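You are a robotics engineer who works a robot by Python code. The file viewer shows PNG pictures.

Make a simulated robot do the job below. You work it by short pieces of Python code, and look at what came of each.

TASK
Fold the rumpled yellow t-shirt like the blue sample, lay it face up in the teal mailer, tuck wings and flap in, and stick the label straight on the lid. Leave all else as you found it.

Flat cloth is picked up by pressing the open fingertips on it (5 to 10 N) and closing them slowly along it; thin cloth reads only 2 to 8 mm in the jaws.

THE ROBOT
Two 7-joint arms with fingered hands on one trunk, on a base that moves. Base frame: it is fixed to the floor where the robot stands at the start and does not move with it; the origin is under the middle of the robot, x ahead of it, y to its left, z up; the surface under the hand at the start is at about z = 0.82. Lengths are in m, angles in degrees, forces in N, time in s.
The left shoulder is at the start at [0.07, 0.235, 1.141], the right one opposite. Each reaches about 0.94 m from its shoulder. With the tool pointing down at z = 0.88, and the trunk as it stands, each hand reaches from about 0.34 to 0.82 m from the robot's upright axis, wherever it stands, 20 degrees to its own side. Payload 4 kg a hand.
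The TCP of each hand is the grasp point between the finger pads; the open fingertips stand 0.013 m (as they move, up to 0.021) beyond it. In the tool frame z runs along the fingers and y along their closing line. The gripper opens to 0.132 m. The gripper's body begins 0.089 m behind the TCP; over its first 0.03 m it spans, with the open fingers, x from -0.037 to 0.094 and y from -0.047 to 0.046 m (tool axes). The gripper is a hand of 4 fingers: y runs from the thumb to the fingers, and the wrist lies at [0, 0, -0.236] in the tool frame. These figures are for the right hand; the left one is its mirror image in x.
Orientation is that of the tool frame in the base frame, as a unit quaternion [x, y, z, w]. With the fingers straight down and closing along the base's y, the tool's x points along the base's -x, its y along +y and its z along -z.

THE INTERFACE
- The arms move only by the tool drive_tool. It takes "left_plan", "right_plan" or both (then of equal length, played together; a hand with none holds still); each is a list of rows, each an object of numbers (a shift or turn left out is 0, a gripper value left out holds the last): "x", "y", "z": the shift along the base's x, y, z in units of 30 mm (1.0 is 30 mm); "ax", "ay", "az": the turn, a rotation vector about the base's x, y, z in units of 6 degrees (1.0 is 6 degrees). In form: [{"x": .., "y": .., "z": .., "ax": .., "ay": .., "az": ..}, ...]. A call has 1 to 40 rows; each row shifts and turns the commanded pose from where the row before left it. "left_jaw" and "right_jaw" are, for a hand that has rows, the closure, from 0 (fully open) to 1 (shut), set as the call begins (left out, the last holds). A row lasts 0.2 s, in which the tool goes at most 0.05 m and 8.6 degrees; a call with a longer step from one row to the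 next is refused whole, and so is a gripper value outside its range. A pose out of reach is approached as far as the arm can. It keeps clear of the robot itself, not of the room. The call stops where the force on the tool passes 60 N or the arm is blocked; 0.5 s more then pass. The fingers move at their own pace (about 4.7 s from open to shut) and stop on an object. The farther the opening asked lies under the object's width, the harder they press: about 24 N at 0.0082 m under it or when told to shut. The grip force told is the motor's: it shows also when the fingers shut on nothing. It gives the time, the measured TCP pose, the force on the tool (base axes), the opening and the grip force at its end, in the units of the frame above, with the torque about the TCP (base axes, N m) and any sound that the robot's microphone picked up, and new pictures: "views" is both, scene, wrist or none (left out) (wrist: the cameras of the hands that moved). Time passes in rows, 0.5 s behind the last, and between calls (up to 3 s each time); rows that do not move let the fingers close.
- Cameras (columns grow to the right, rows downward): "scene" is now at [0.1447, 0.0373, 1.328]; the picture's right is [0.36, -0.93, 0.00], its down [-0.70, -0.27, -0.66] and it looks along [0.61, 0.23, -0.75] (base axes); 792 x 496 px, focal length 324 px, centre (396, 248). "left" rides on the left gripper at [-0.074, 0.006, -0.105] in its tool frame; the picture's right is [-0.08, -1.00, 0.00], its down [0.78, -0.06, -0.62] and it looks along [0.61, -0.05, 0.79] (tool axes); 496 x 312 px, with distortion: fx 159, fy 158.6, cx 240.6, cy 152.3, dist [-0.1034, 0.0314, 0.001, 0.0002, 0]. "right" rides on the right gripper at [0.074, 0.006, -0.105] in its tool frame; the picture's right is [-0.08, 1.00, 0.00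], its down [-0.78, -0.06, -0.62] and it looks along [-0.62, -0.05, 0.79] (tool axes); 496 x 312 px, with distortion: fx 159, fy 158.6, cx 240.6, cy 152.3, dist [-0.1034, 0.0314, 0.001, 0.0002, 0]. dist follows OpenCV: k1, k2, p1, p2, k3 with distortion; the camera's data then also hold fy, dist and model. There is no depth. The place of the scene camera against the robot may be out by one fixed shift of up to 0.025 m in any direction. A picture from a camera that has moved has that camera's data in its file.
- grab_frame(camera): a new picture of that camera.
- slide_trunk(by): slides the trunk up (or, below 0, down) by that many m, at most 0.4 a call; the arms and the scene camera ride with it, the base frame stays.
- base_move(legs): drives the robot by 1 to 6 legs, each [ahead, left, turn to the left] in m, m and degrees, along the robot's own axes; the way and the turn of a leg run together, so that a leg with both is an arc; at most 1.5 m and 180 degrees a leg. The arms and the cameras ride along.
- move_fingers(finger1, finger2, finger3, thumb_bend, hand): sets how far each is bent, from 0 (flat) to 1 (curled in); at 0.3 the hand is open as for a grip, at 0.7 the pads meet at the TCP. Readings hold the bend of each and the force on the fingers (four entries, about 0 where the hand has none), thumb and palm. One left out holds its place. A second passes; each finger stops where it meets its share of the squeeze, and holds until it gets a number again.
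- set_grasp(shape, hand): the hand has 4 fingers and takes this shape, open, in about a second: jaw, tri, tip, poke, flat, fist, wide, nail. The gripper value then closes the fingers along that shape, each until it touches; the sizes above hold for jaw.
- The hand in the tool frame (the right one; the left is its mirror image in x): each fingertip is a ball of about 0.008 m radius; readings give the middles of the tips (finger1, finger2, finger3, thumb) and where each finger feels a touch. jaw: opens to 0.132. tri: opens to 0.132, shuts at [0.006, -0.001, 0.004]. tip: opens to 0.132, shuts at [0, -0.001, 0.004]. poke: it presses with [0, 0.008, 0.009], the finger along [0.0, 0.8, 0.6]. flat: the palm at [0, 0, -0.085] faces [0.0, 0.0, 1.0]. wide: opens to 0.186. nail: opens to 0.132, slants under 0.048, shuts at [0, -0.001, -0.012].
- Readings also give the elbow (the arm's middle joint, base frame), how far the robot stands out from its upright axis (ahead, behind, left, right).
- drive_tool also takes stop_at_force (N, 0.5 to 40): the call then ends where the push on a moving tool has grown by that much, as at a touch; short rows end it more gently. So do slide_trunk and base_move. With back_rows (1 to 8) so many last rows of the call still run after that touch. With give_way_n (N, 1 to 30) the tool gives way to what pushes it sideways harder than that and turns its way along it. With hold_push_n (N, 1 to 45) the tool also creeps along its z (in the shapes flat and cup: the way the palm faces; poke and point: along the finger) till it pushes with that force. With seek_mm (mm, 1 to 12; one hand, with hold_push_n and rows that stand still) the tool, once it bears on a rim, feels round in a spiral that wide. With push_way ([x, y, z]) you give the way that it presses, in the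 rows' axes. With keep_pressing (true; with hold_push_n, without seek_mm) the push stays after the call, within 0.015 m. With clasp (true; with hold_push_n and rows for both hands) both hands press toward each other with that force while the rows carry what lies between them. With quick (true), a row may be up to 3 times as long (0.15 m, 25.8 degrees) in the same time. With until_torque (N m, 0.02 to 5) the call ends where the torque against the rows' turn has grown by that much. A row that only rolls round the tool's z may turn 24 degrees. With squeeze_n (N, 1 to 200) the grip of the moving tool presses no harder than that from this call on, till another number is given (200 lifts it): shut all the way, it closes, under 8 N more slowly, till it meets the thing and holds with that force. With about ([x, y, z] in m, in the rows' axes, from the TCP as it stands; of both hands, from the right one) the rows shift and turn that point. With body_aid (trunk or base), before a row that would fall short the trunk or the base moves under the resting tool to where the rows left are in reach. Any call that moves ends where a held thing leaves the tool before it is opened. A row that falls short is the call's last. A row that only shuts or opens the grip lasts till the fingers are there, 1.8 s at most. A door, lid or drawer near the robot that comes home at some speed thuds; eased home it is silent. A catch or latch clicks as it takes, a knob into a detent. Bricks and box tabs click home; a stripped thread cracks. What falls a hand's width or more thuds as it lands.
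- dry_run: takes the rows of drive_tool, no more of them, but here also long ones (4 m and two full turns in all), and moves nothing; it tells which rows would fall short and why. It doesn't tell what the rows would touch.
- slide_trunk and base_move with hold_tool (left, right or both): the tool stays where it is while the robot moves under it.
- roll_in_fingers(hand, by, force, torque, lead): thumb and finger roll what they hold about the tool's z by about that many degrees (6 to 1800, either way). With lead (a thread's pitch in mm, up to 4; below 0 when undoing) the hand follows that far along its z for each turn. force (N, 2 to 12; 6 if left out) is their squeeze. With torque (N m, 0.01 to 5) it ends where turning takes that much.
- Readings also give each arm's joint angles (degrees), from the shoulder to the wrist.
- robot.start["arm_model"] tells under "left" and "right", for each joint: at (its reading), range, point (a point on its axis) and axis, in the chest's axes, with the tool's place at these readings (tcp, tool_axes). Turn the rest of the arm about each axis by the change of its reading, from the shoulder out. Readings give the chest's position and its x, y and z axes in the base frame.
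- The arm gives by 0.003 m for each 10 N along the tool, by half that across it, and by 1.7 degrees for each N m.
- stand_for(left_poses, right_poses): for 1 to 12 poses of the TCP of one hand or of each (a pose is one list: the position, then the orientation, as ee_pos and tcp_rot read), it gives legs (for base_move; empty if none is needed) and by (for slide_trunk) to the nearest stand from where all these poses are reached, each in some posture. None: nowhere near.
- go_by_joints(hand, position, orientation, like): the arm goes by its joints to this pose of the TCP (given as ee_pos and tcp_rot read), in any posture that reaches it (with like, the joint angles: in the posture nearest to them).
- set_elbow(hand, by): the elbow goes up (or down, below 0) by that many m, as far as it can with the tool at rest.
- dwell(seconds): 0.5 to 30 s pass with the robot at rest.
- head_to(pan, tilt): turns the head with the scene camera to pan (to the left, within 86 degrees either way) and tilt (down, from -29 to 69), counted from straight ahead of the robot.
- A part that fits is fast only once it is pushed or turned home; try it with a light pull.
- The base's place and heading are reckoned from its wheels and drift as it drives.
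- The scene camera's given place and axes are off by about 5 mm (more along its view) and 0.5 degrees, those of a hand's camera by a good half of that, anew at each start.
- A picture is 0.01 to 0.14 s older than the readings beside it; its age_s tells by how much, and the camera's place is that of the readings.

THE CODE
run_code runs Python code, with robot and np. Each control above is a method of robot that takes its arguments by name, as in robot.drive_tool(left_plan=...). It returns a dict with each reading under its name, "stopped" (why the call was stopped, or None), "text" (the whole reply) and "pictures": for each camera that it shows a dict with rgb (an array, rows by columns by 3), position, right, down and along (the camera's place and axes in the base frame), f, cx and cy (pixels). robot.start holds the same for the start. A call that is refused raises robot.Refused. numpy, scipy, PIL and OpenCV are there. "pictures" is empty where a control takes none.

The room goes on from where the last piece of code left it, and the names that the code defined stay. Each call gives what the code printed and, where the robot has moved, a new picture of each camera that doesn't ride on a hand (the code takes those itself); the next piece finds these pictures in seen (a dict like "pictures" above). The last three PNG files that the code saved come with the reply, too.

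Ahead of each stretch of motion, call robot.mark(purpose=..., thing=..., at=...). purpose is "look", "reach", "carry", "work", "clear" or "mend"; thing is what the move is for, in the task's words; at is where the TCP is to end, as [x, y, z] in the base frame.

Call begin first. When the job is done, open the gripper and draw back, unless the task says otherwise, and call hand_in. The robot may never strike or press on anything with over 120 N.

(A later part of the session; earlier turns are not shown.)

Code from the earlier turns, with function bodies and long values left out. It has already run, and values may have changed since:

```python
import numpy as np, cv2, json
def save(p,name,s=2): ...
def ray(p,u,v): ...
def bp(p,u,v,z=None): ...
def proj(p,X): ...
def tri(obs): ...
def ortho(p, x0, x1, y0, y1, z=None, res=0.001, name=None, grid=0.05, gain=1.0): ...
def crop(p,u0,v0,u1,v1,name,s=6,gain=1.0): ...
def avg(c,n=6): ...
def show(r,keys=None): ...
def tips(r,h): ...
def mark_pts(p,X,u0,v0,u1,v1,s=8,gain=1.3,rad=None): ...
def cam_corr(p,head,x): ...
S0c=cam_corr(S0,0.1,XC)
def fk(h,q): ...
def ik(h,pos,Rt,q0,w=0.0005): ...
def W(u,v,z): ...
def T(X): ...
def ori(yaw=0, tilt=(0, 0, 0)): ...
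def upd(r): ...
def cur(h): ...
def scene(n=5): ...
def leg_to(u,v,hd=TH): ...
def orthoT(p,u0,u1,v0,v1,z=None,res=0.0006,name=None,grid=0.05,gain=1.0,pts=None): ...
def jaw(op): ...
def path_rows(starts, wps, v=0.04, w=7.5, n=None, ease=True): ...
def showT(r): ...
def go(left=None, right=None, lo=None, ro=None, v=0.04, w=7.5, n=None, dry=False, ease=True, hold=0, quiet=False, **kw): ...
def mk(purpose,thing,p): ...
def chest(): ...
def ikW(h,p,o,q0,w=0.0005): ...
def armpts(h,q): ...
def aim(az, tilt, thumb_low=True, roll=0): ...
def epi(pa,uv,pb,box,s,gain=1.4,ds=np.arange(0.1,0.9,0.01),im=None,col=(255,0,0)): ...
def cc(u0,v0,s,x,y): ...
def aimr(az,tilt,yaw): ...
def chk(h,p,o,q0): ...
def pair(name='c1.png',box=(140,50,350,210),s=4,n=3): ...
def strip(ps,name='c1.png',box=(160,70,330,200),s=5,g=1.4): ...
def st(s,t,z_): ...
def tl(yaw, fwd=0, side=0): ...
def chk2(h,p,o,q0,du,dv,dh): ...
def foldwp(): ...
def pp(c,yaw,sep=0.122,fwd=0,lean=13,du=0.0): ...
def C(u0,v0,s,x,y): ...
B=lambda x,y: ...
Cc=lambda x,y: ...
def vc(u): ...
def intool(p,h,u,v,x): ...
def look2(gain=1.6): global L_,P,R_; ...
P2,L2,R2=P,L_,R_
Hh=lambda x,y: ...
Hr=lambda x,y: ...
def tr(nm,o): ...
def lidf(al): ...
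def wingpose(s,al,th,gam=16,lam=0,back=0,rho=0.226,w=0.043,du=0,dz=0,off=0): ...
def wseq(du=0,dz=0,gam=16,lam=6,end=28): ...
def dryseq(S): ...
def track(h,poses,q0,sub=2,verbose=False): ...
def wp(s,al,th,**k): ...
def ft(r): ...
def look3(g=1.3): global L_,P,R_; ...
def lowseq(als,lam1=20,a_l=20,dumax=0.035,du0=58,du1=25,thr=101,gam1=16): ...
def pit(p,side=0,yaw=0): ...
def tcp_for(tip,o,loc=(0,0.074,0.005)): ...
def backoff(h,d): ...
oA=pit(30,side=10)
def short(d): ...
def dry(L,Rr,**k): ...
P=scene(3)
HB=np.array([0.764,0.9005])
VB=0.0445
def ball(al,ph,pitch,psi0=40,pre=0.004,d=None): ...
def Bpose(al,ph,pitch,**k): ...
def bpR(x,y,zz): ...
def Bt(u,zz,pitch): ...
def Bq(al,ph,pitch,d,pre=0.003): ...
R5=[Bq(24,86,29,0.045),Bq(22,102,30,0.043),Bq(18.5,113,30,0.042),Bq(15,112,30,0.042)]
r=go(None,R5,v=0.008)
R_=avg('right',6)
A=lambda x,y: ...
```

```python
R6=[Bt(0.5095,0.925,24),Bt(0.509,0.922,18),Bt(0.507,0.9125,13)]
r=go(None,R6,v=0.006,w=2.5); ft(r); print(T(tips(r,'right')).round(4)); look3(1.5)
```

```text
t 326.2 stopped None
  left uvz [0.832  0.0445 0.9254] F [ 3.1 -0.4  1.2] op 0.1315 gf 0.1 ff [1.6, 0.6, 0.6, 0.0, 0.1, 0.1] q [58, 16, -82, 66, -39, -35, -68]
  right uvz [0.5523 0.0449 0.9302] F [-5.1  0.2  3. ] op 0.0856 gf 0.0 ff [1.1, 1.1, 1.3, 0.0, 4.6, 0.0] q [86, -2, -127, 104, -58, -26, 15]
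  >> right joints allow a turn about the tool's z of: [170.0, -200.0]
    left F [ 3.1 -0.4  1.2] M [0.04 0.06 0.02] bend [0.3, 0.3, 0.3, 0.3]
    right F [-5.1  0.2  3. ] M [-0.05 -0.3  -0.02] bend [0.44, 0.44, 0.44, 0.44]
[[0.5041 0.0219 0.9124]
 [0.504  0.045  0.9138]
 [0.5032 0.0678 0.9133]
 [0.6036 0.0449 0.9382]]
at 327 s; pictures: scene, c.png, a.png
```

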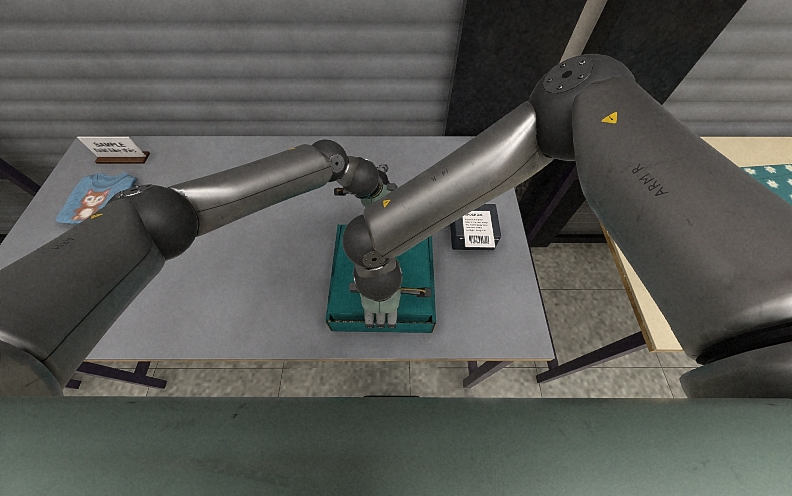

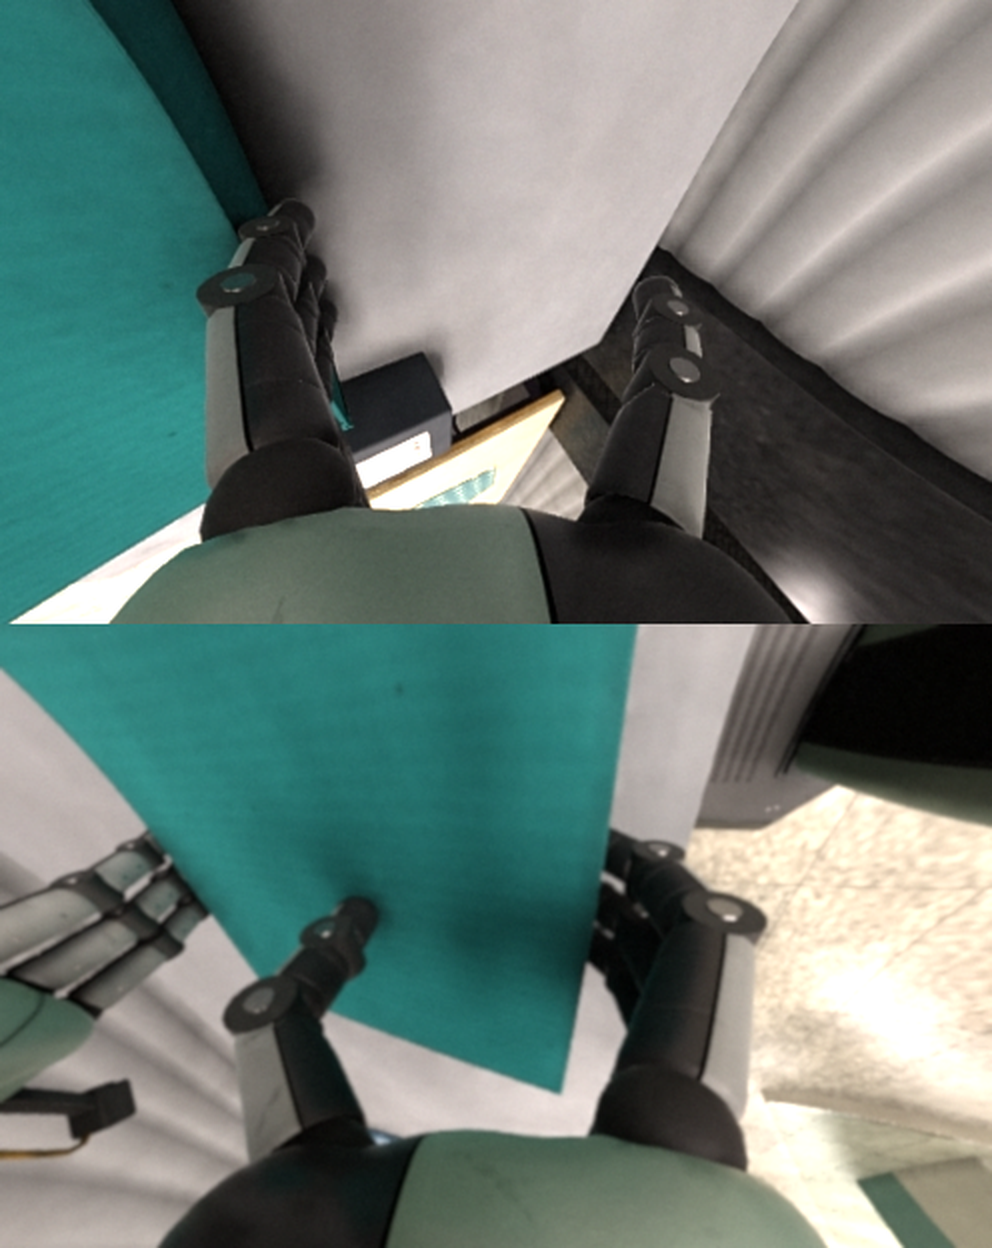

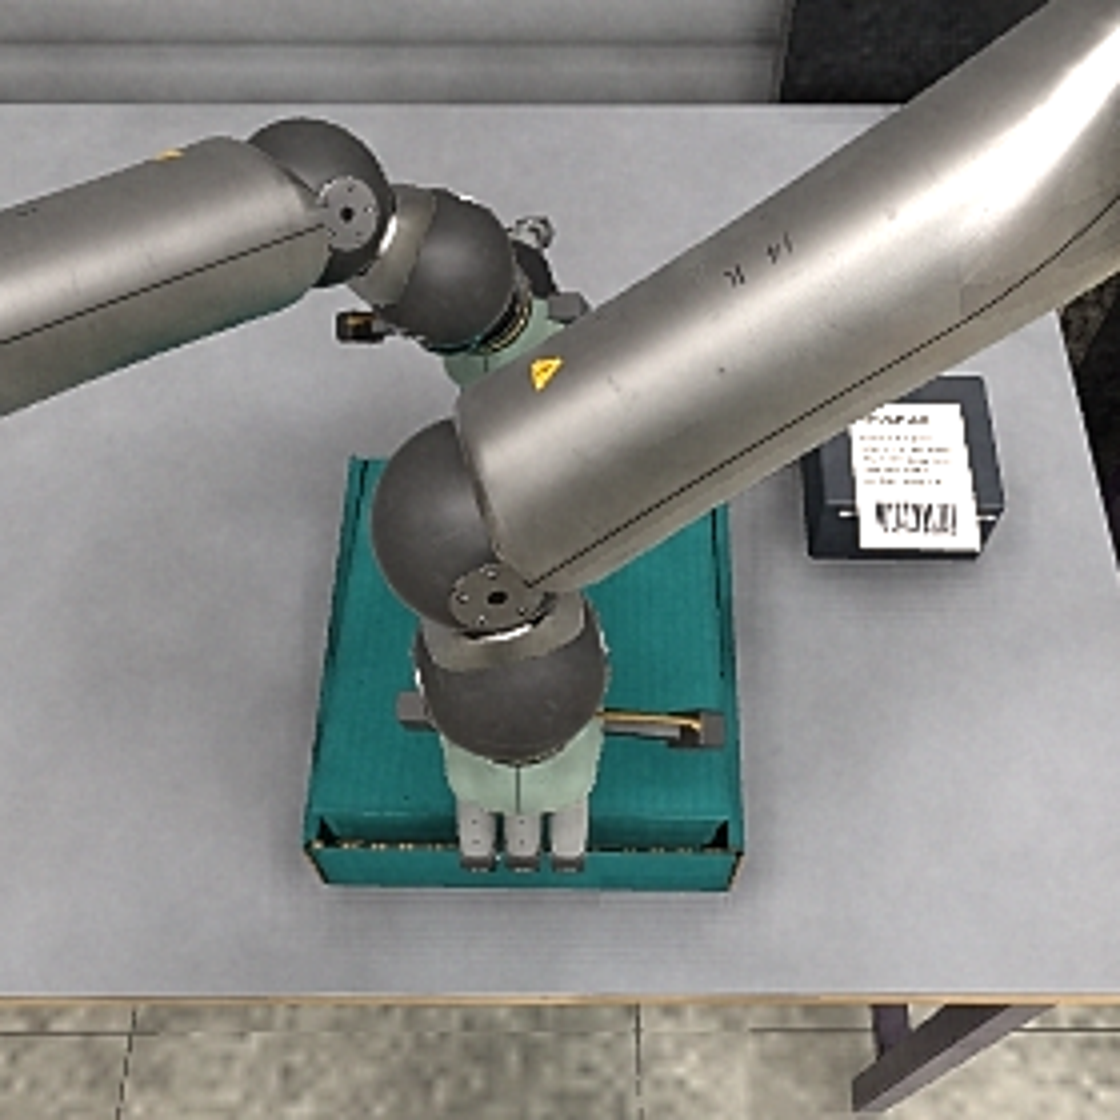

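```python
mk('work','press the lid of the teal mailer shut',(0.55,0.044,0.912))
o=pit(4)
r=go(None,[((0.5520,VB,0.929),pit(12))],ro=0.110,n=2,quiet=True)
r=go(None,[((0.552,VB,0.9075),o)],n=8,stop_at_force=9); ft(r); print(T(tips(r,'right')).round(4)); print([l for l in r['text'].split('\n') if 'sound' in l or 'click' in l]); look3(1.5)
```

```text
t 330.3 stopped None
  left uvz [0.8318 0.0443 0.9251] F [ 0.6  0.  -0.2] op 0.1315 gf 0.1 ff [0.0, 0.0, 0.0, 0.1, 0.0, 0.1] q [58, 16, -82, 66, -39, -36, -68]
  right uvz [0.5527 0.0446 0.9086] F [0.7 0.7 4.1] op 0.1107 gf 0.0 ff [0.0, 0.0, 0.0, 0.0, 4.2, 0.0] q [84, 0, -126, 96, -56, -15, 6]
  >> right joints allow a turn about the tool's z of: [180.0, -190.0]
    left F [ 0.6  0.  -0.2] M [-0.03  0.02  0.02] bend [0.3, 0.3, 0.3, 0.3]
    right F [0.7 0.7 4.1] M [-0.05 -0.32  0.03] bend [0.37, 0.37, 0.36, 0.37]
[[0.4899 0.0224 0.899 ]
 [0.4901 0.0451 0.8983]
 [0.4906 0.0682 0.8975]
 [0.6185 0.0447 0.9104]]
[]
at 330 s; pictures: scene, c.png, a.png
```

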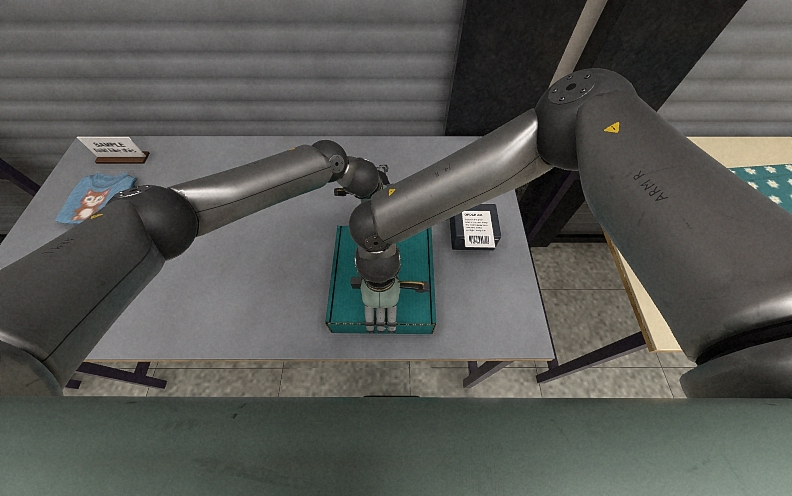

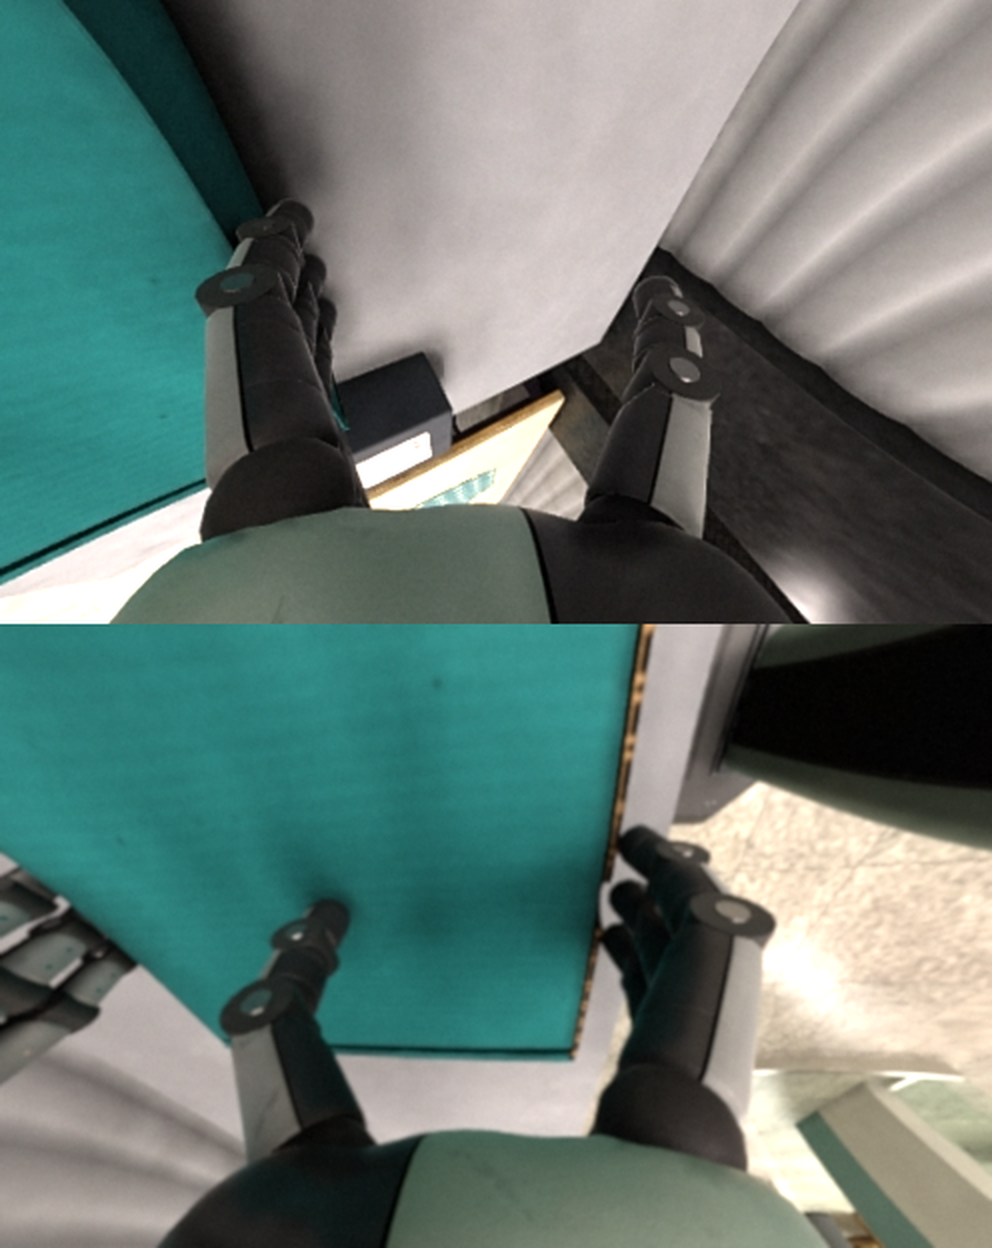

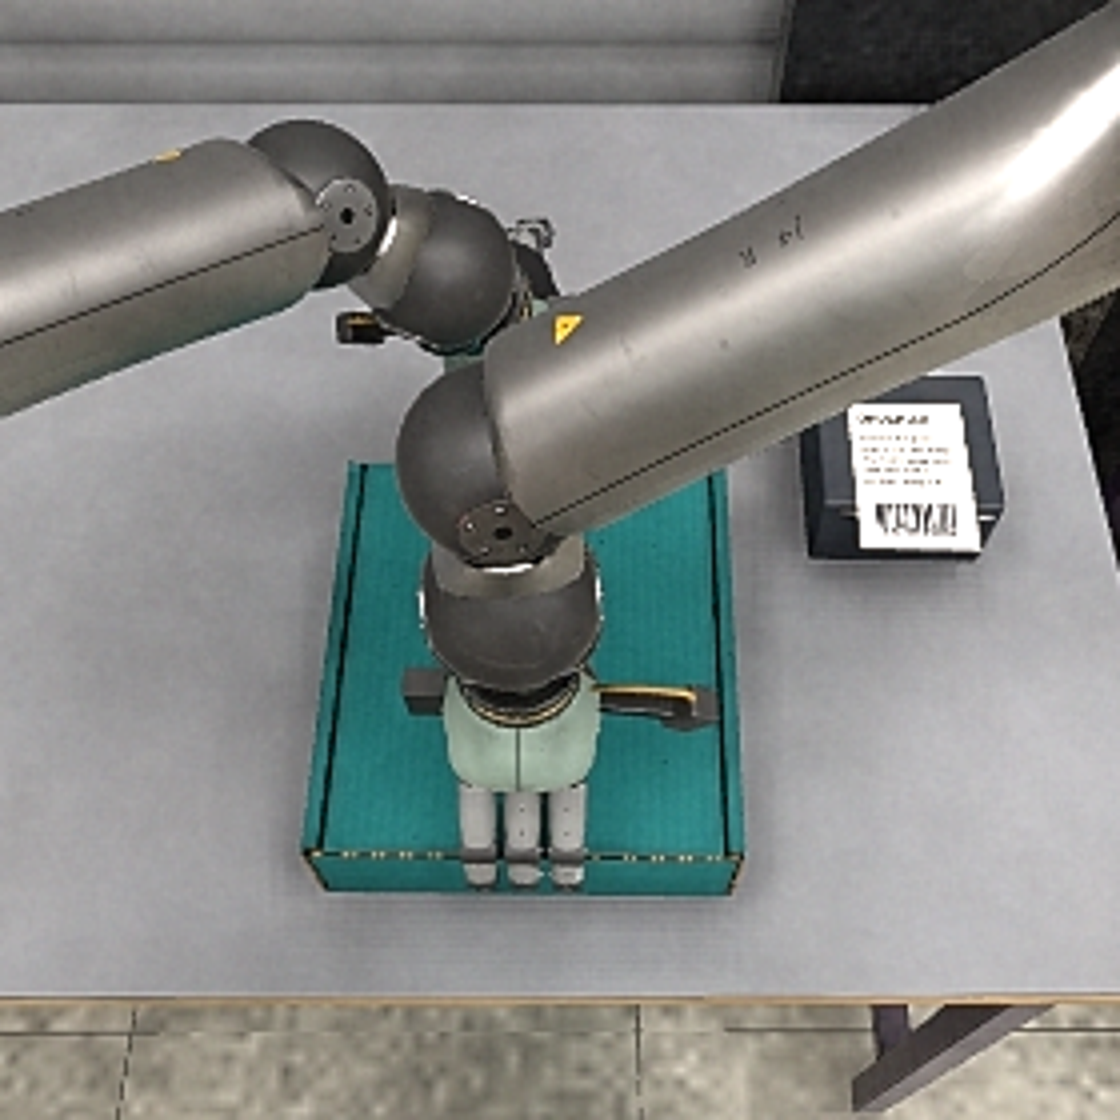

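```python
r=go(None,[((0.552,VB,0.9025),o)],n=4,stop_at_force=5); ft(r); print(T(tips(r,'right')).round(4))
P=scene(8); crop(P,430,185,520,265,'a.png',12,1.2); crop(P,310,210,450,345,'b.png',8,1.5)
```

```text
t 331.3 stopped stopped in row 2 (right hand): the force on the tool changed by as much as was asked; the commanded pose now lies on the row's line, as far along as the tool got
  left uvz [0.8317 0.0441 0.9252] F [ 0.6 -0.1 -0.2] op 0.1315 gf 0.1 ff [0.0, 0.0, 0.0, 0.0, 0.0, 0.0] q [58, 16, -82, 66, -39, -36, -68]
  right uvz [0.5528 0.0442 0.9088] F [-0.  -0.4  2.9] op 0.1104 gf 0.0 ff [0.1, 0.0, 0.1, 0.0, 3.2, 0.1] q [84, 0, -126, 96, -56, -15, 6]
  >> right joints allow a turn about the tool's z of: [180.0, -190.0]
  >> stopped in row 2 (right hand): the force on the tool changed by as much as was asked; the commanded pose now lies on the row's line, as far along as the tool got
    left F [ 0.6 -0.1 -0.2] M [-0.01  0.02  0.03] bend [0.3, 0.3, 0.3, 0.3]
    right F [-0.  -0.4  2.9] M [-0.03 -0.25 -0.03] bend [0.37, 0.37, 0.36, 0.37]
[[0.49   0.0218 0.8993]
 [0.4902 0.0445 0.8987]
 [0.4905 0.0676 0.8979]
 [0.6172 0.0442 0.9099]]
at 331 s; pictures: scene, a.png, b.png
```

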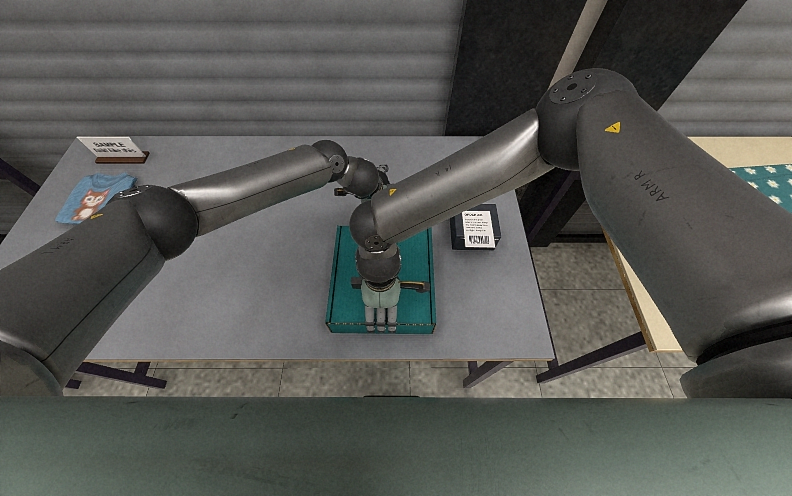

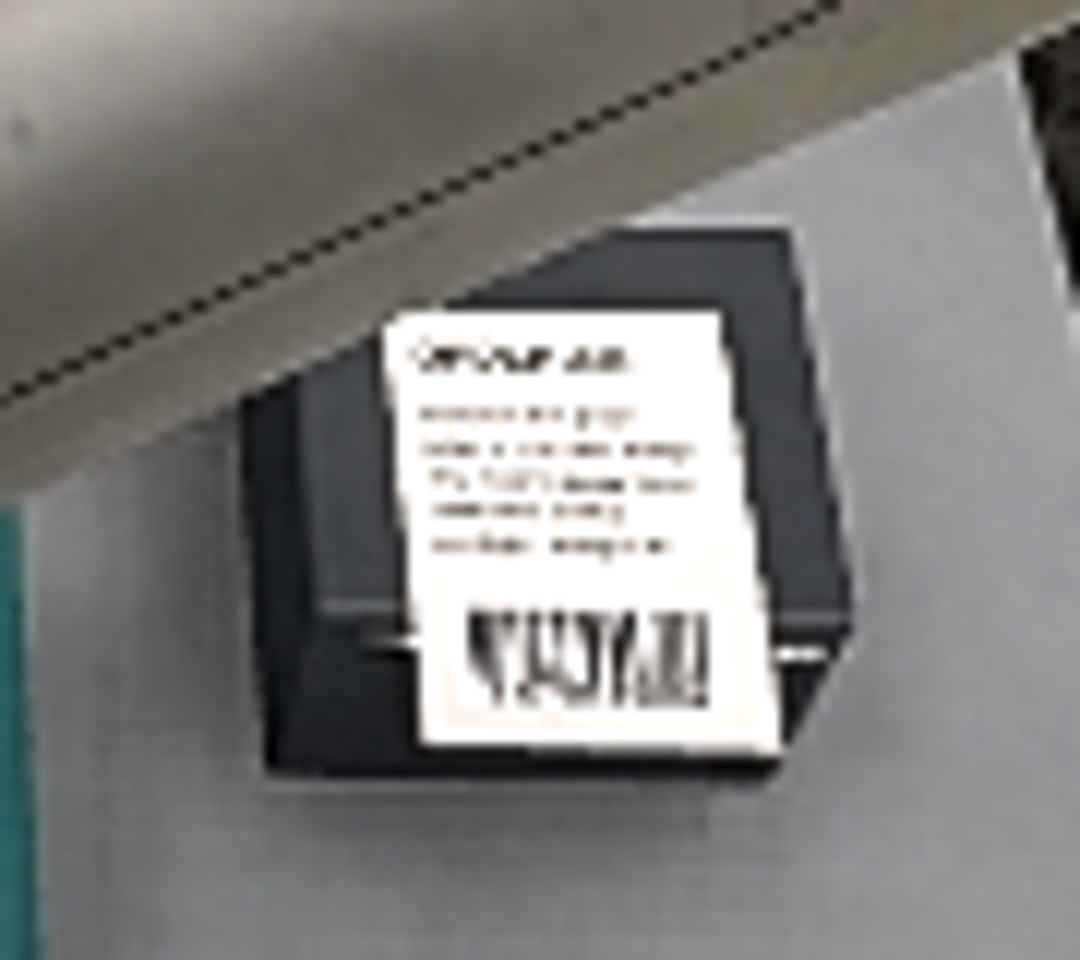

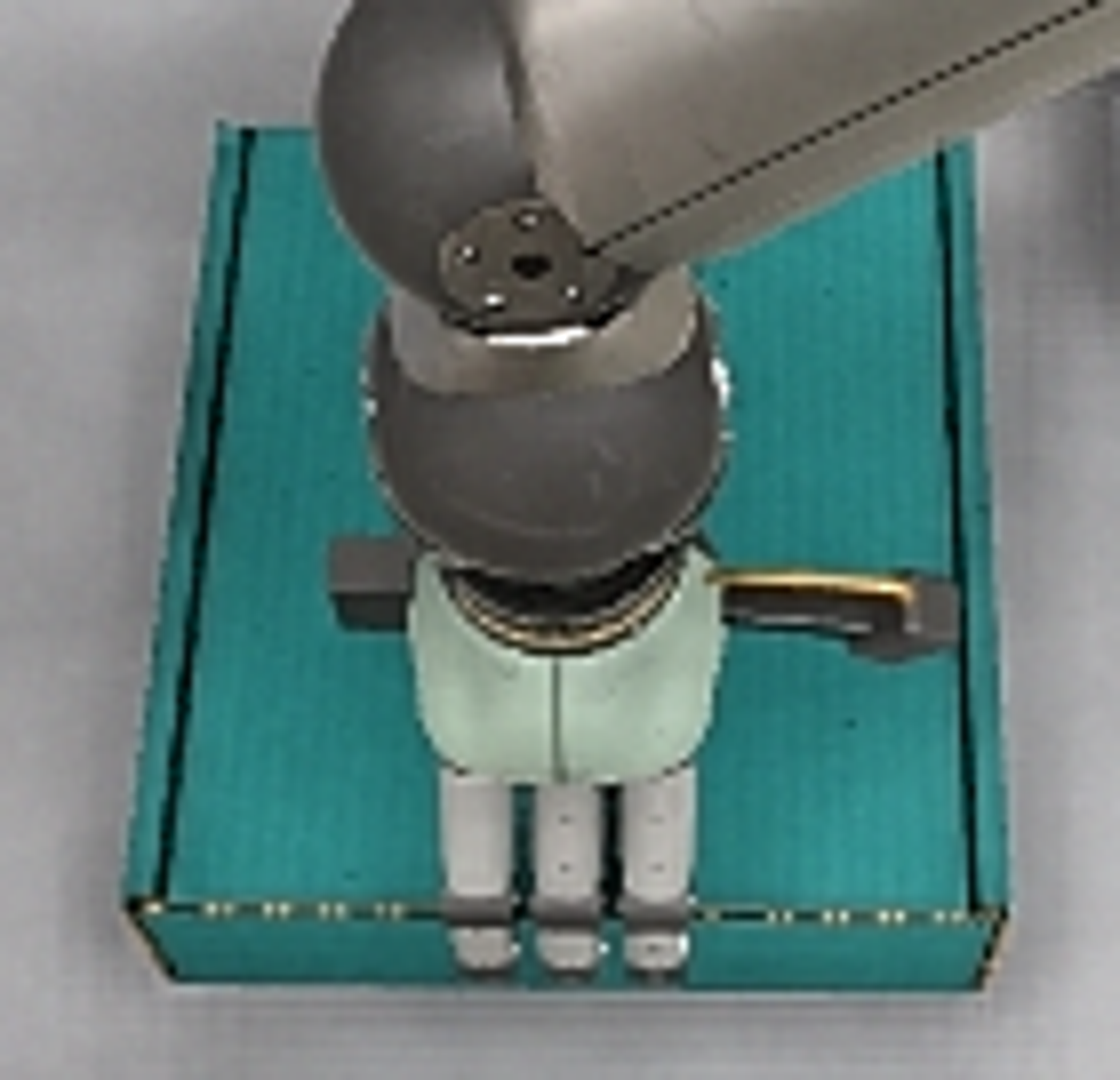

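```python
Pn=P
A=lambda x,y:C(430,185,12,x,y)
crop(P2,450,165,530,235,'a.png',12,1.1); crop(S0c,515,155,615,240,'b.png',10,1.1)
for nm,xy in (('blk FLb',(268,778)),('blk FRb',(778,785))): print(nm,T(bp(Pn,*A(*xy),0.82)).round(4))
for zz in (0.89,0.90,0.91):
    print(zz,[T(bp(Pn,*A(*xy),zz)).round(4)[:2].tolist() for xy in ((320,605),(852,615),(420,745),(782,752),(383,315),(720,312),(380,640),(822,655))])
```

```text
blk FLb [ 0.7351 -0.1457  0.82  ]
blk FRb [ 0.736  -0.2665  0.82  ]
0.89 [[0.7395, -0.1465], [0.7397, -0.2643], [0.7041, -0.1656], [0.7042, -0.2441], [0.8193, -0.1669], [0.8221, -0.2454], [0.7307, -0.1591], [0.7292, -0.2562]]
0.9 [[0.7332, -0.1443], [0.7334, -0.2606], [0.6983, -0.1632], [0.6984, -0.2406], [0.8119, -0.1645], [0.8147, -0.2419], [0.7245, -0.1567], [0.723, -0.2526]]
0.91 [[0.7269, -0.1422], [0.7271, -0.2568], [0.6925, -0.1607], [0.6925, -0.2371], [0.8045, -0.1621], [0.8072, -0.2383], [0.7183, -0.1544], [0.7168, -0.2489]]
at 331 s; pictures: a.png, b.png
```

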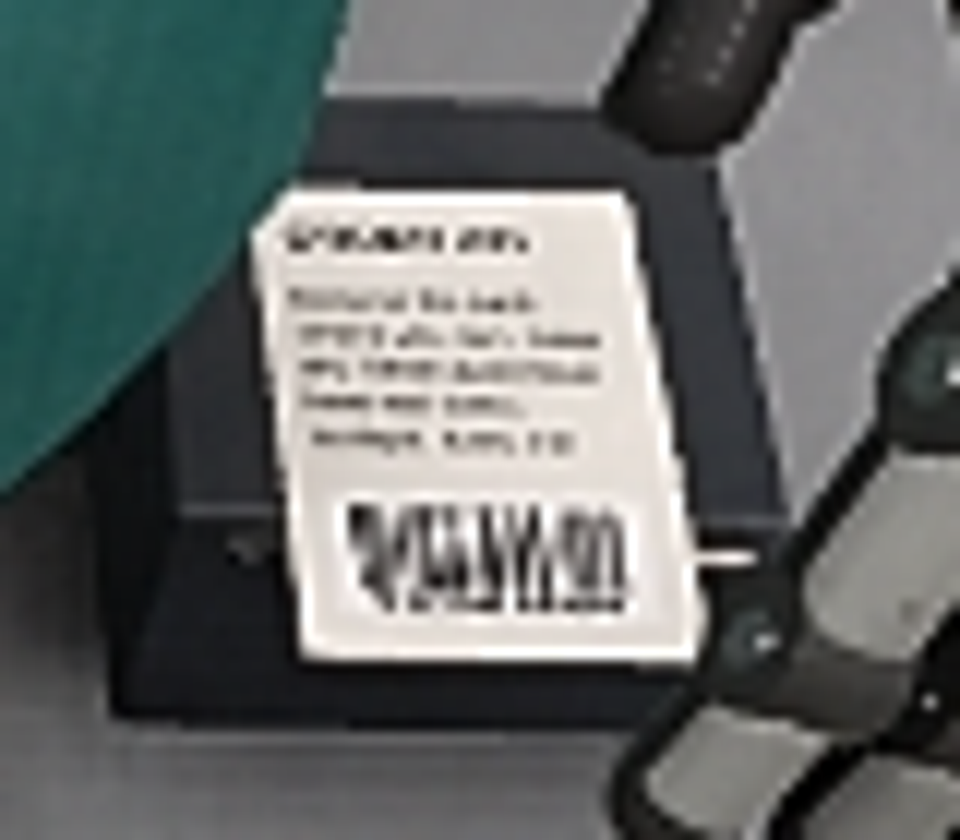

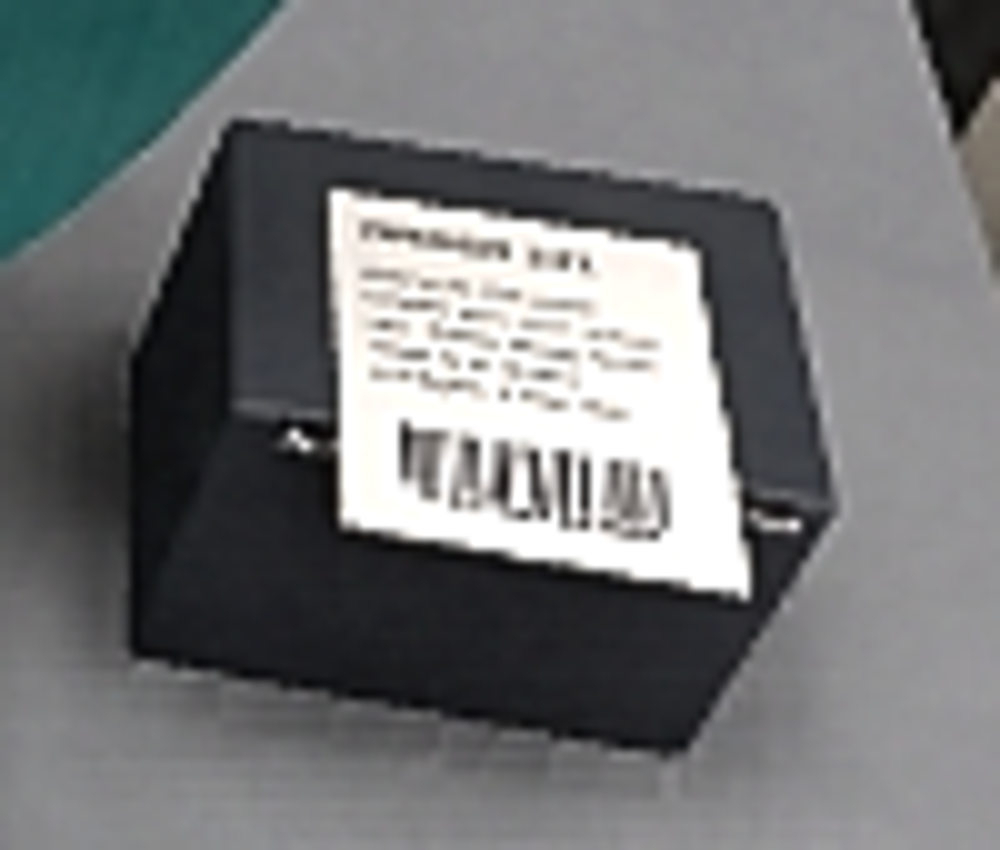

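```python
oLab=pit(68); VL=-0.2025
oW=pit(18,side=6)
RW=[((0.551,0.044,0.955),pit(8)),((0.57,-0.08,0.985),pit(30)),((0.61,-0.19,0.965),pit(56)),((0.665,VL,0.917),oLab)]
LW=[(tcp_for((0.778,0.044,0.925),oA),oA),(tcp_for((0.76,0.06,0.975),pit(26,side=9)),pit(26,side=9)),(tcp_for((0.72,0.075,0.995),oW),oW),(tcp_for((0.70,0.075,0.995),oW),oW)]
if dry(LW,RW,v=0.022):
    mk('reach','label',(0.716,VL,0.90))
    r=go(LW,RW,v=0.022,ro=0.034); ft(r); look3(1.3)
    print(T(tips(r,'right')).round(4))
```

```text
['right hand would fall short: row 14, 15, 16, 17, 18, 19, 20 (row 14: joint 3 at its end (1 is at the shoulder); short by 0.021 m and 4.0 degrees; another posture of the arm reaches the last pose; with body_aid the robot looks for a place from which the rows are in reach)']
at 331 s; pictures: scene
```

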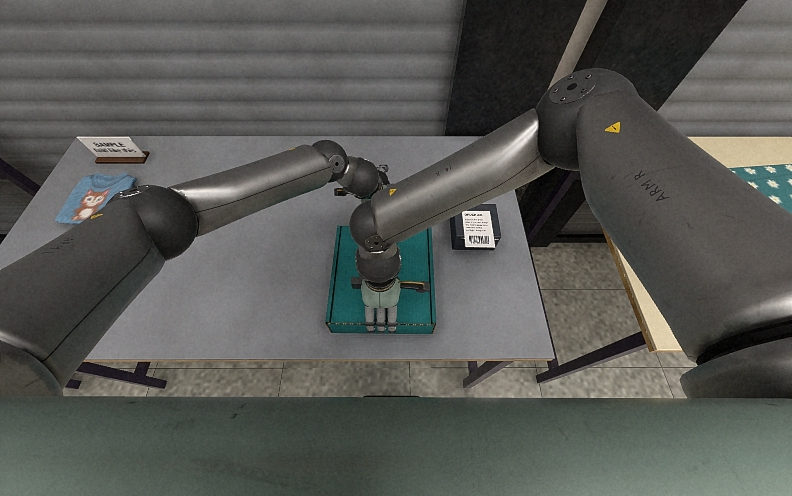

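```python
def showtrack(RW,h='right',q=None):
    c=(T(cur(h)[0]),cur(h)[1]); L=[c]
    for p,o in RW: L.append((np.array(p),o if o is not None else L[-1][1]))
    return track(h,L,r[h+'_joint angles'] if q is None else q,sub=3,verbose=True)
V=[]
V.append([((0.551,0.044,0.955),pit(8)),((0.58,-0.10,0.98),pit(16,side=-10)),((0.63,-0.21,0.96),pit(36,side=-14)),((0.65,-0.21,0.935),pit(56,side=-8)),((0.665,VL,0.917),oLab)])
V.append([((0.551,0.044,0.955),pit(8)),((0.58,-0.10,0.98),pit(12)),((0.63,-0.21,0.96),pit(30)),((0.65,-0.21,0.935),pit(52)),((0.665,VL,0.917),oLab)])
V.append([((0.551,0.044,0.955),pit(8)),((0.58,-0.10,0.98),pit(20,side=-18)),((0.62,-0.20,0.96),pit(45,side=-24)),((0.645,-0.21,0.935),pit(62,side=-14)),((0.665,VL,0.917),oLab)])
for RW in V:
    dry(None,RW,v=0.022); showtrack(RW)
```

```text
['every row is in reach']
right [0.553 0.044 0.909] [  84    0 -126   96  -55  -14    6] 0.0 0.0 elb [ 0.57 -0.18  1.39]
right [0.551 0.044 0.955] [  89    0 -123  104  -60  -17   12] 0.0 0.0 elb [ 0.57 -0.19  1.42]
right [ 0.58 -0.1   0.98] [  95   34 -134  123  -38  -31  -15] 0.0 0.0 elb [ 0.53 -0.39  1.45]
right [ 0.63 -0.21  0.96] [  87   59 -144  120    5  -36  -69] 0.0 0.0 elb [ 0.42 -0.5   1.41]
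right [ 0.65  -0.21   0.935] [  65   49 -144  109   56  -46 -102] 0.0 0.0 elb [ 0.43 -0.46  1.32]
right [ 0.665 -0.202  0.917] [  49   37 -136   94   81  -50 -119] 0.0 0.0 elb [ 0.43 -0.4   1.23]
['every row is in reach']
right [0.553 0.044 0.909] [  84    0 -126   96  -55  -14    6] 0.0 0.0 elb [ 0.57 -0.18  1.39]
right [0.551 0.044 0.955] [  89    0 -123  104  -60  -17   12] 0.0 0.0 elb [ 0.57 -0.19  1.42]
right [ 0.58 -0.1   0.98] [  96   23 -131  119  -53  -24    0] 0.0 0.0 elb [ 0.55 -0.32  1.46]
right [ 0.63 -0.21  0.96] [  95   42 -144  121  -27  -47  -30] 0.0 0.0 elb [ 0.5  -0.43  1.44]
right [ 0.65  -0.21   0.935] [  68   45 -144  112   50  -60  -97] 0.0 0.0 elb [ 0.46 -0.44  1.32]
right [ 0.665 -0.202  0.917] [  49   37 -136   94   81  -50 -119] 0.0 0.0 elb [ 0.43 -0.4   1.23]
['every row is in reach']
right [0.553 0.044 0.909] [  84    0 -126   96  -55  -14    6] 0.0 0.0 elb [ 0.57 -0.18  1.39]
right [0.551 0.044 0.955] [  89    0 -123  104  -60  -17   12] 0.0 0.0 elb [ 0.57 -0.19  1.42]
right [ 0.58 -0.1   0.98] [  93   43 -137  125  -22  -33  -32] 0.0 0.0 elb [ 0.5  -0.43  1.44]
right [ 0.62 -0.2   0.96] [  77   63 -144  117   27  -24  -88] 0.0 0.0 elb [ 0.39 -0.51  1.38]
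right [ 0.645 -0.21   0.935] [  57   51 -139  105   62  -33 -108] 0.0 0.0 elb [ 0.41 -0.47  1.3 ]
right [ 0.665 -0.202  0.917] [  46   39 -131   94   79  -48 -121] 0.0 0.0 elb [ 0.42 -0.41  1.23]
at 331 s; pictures: scene
```

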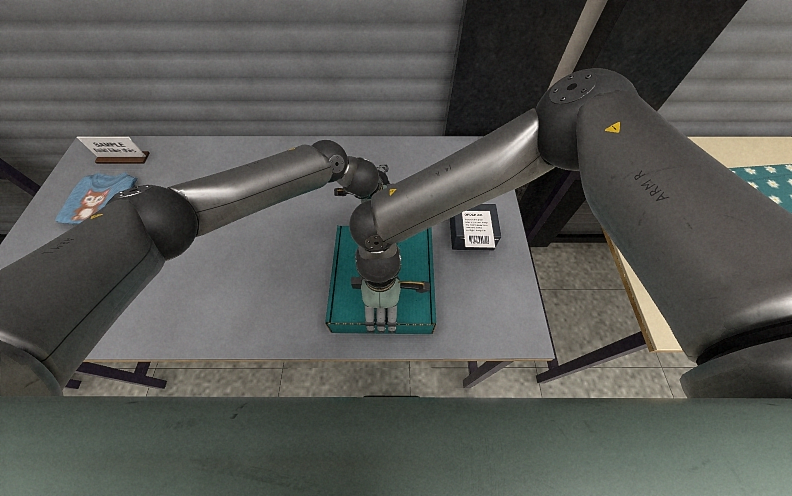

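```python
RW=V[0]
LW=[(tcp_for((0.778,0.044,0.92),oA),oA),(tcp_for((0.765,0.055,0.965),pit(27,side=9)),pit(27,side=9)),(tcp_for((0.735,0.075,0.99),pit(22,side=8)),pit(22,side=8)),(tcp_for((0.71,0.085,0.995),oW),oW),(tcp_for((0.70,0.085,0.995),oW),oW)]
if dry(LW,RW,v=0.022):
    mk('reach','label',(0.716,VL,0.90))
    r=go(LW,RW,v=0.022,ro=0.034); ft(r); look3(1.3)
    print(T(tips(r,'right')).round(4))
```

```text
['every row is in reach']
t 337.1 stopped None
  left uvz [0.7685 0.0862 1.0222] F [ 0.7 -0.1  0. ] op 0.1315 gf 0.1 ff [0.0, 0.0, 0.1, 0.1, 0.0, 0.0] q [66, 22, -75, 82, -75, -34, -42]
  right uvz [ 0.664  -0.2018  0.9173] F [-0.2 -0.1 -0.2] op 0.0348 gf 0.0 ff [0.0, 0.0, 0.1, 0.0, 0.0, 0.0] q [37, 43, -117, 96, 73, -42, -126]
  >> left joints allow a turn about the tool's z of: [160.0, -220.0]
  >> right joints allow a turn about the tool's z of: [360.0, -50.0]
    left F [ 0.7 -0.1  0. ] M [0.   0.09 0.02] bend [0.3, 0.3, 0.3, 0.3]
    right F [-0.2 -0.1 -0.2] M [-0.03 -0.01  0.01] bend [0.6, 0.6, 0.6, 0.6]
[[ 0.6589 -0.2253  0.8929]
 [ 0.6593 -0.2017  0.8922]
 [ 0.659  -0.1791  0.892 ]
 [ 0.6775 -0.2024  0.9408]]
at 337 s; pictures: scene, c.png, a.png
```

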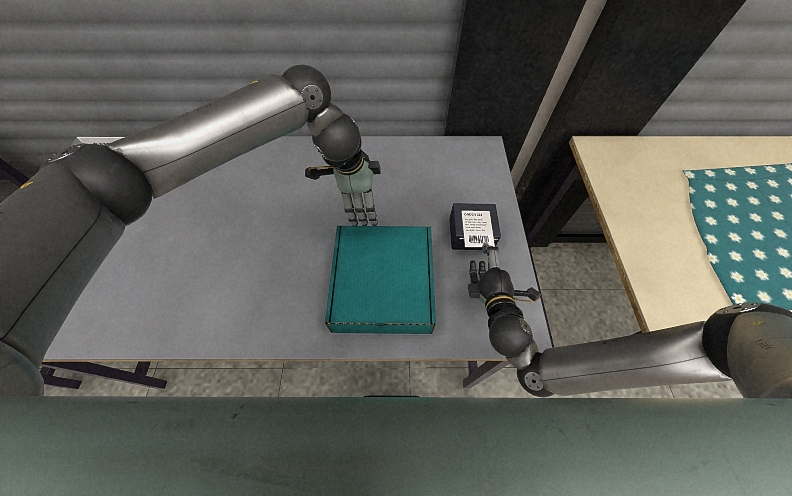

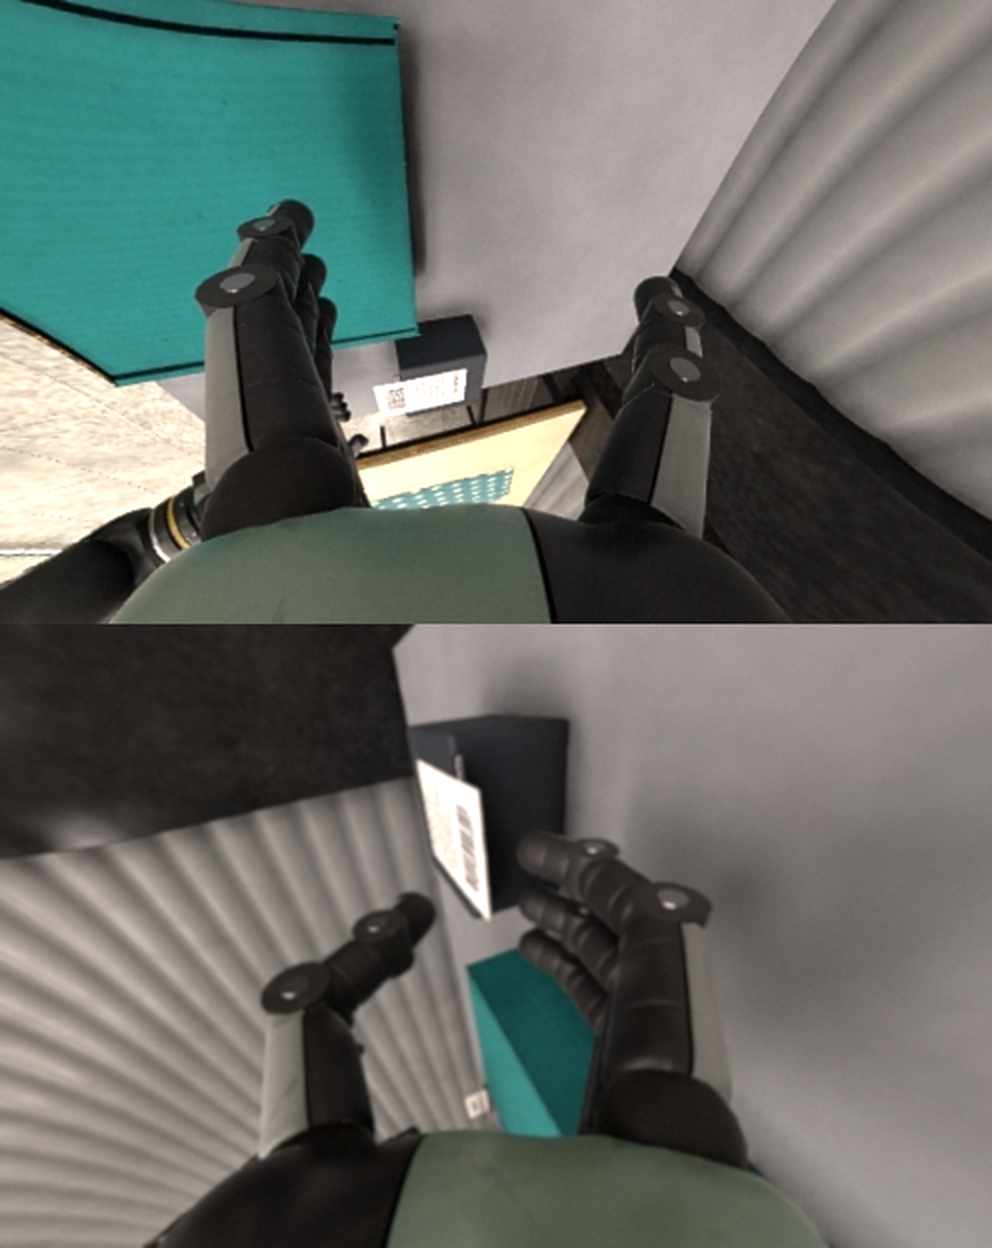

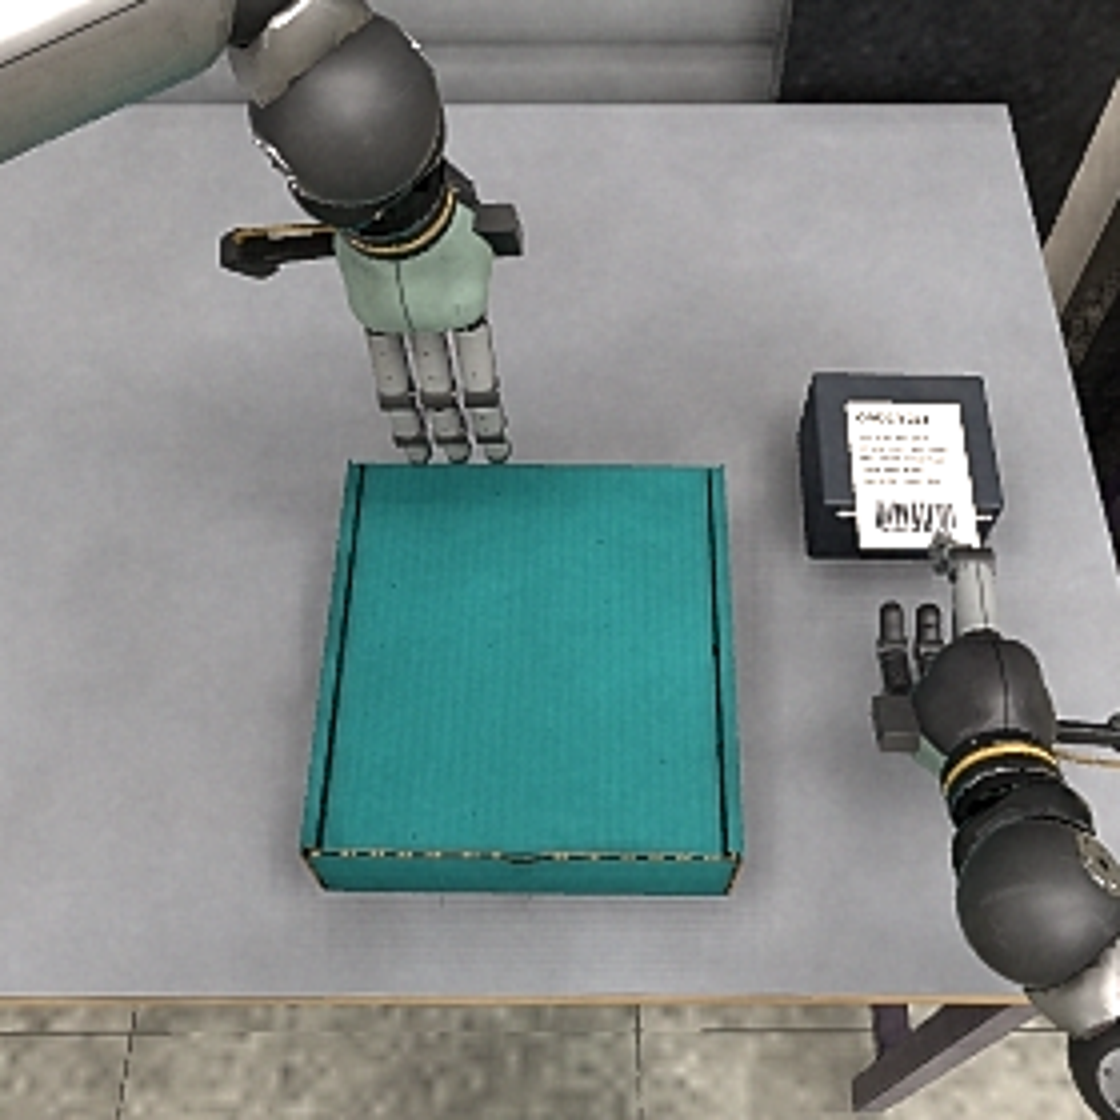

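```python
R_=avg('right',6); P=scene(8); P3=P; L3=avg('left',4)
crop(R_,190,35,300,165,'a.png',9,1.0); crop(P,315,215,445,340,'b.png',9,1.5)
A=lambda x,y:C(430,185,12,x,y)
```

```text
at 337 s; pictures: a.png, b.png
```

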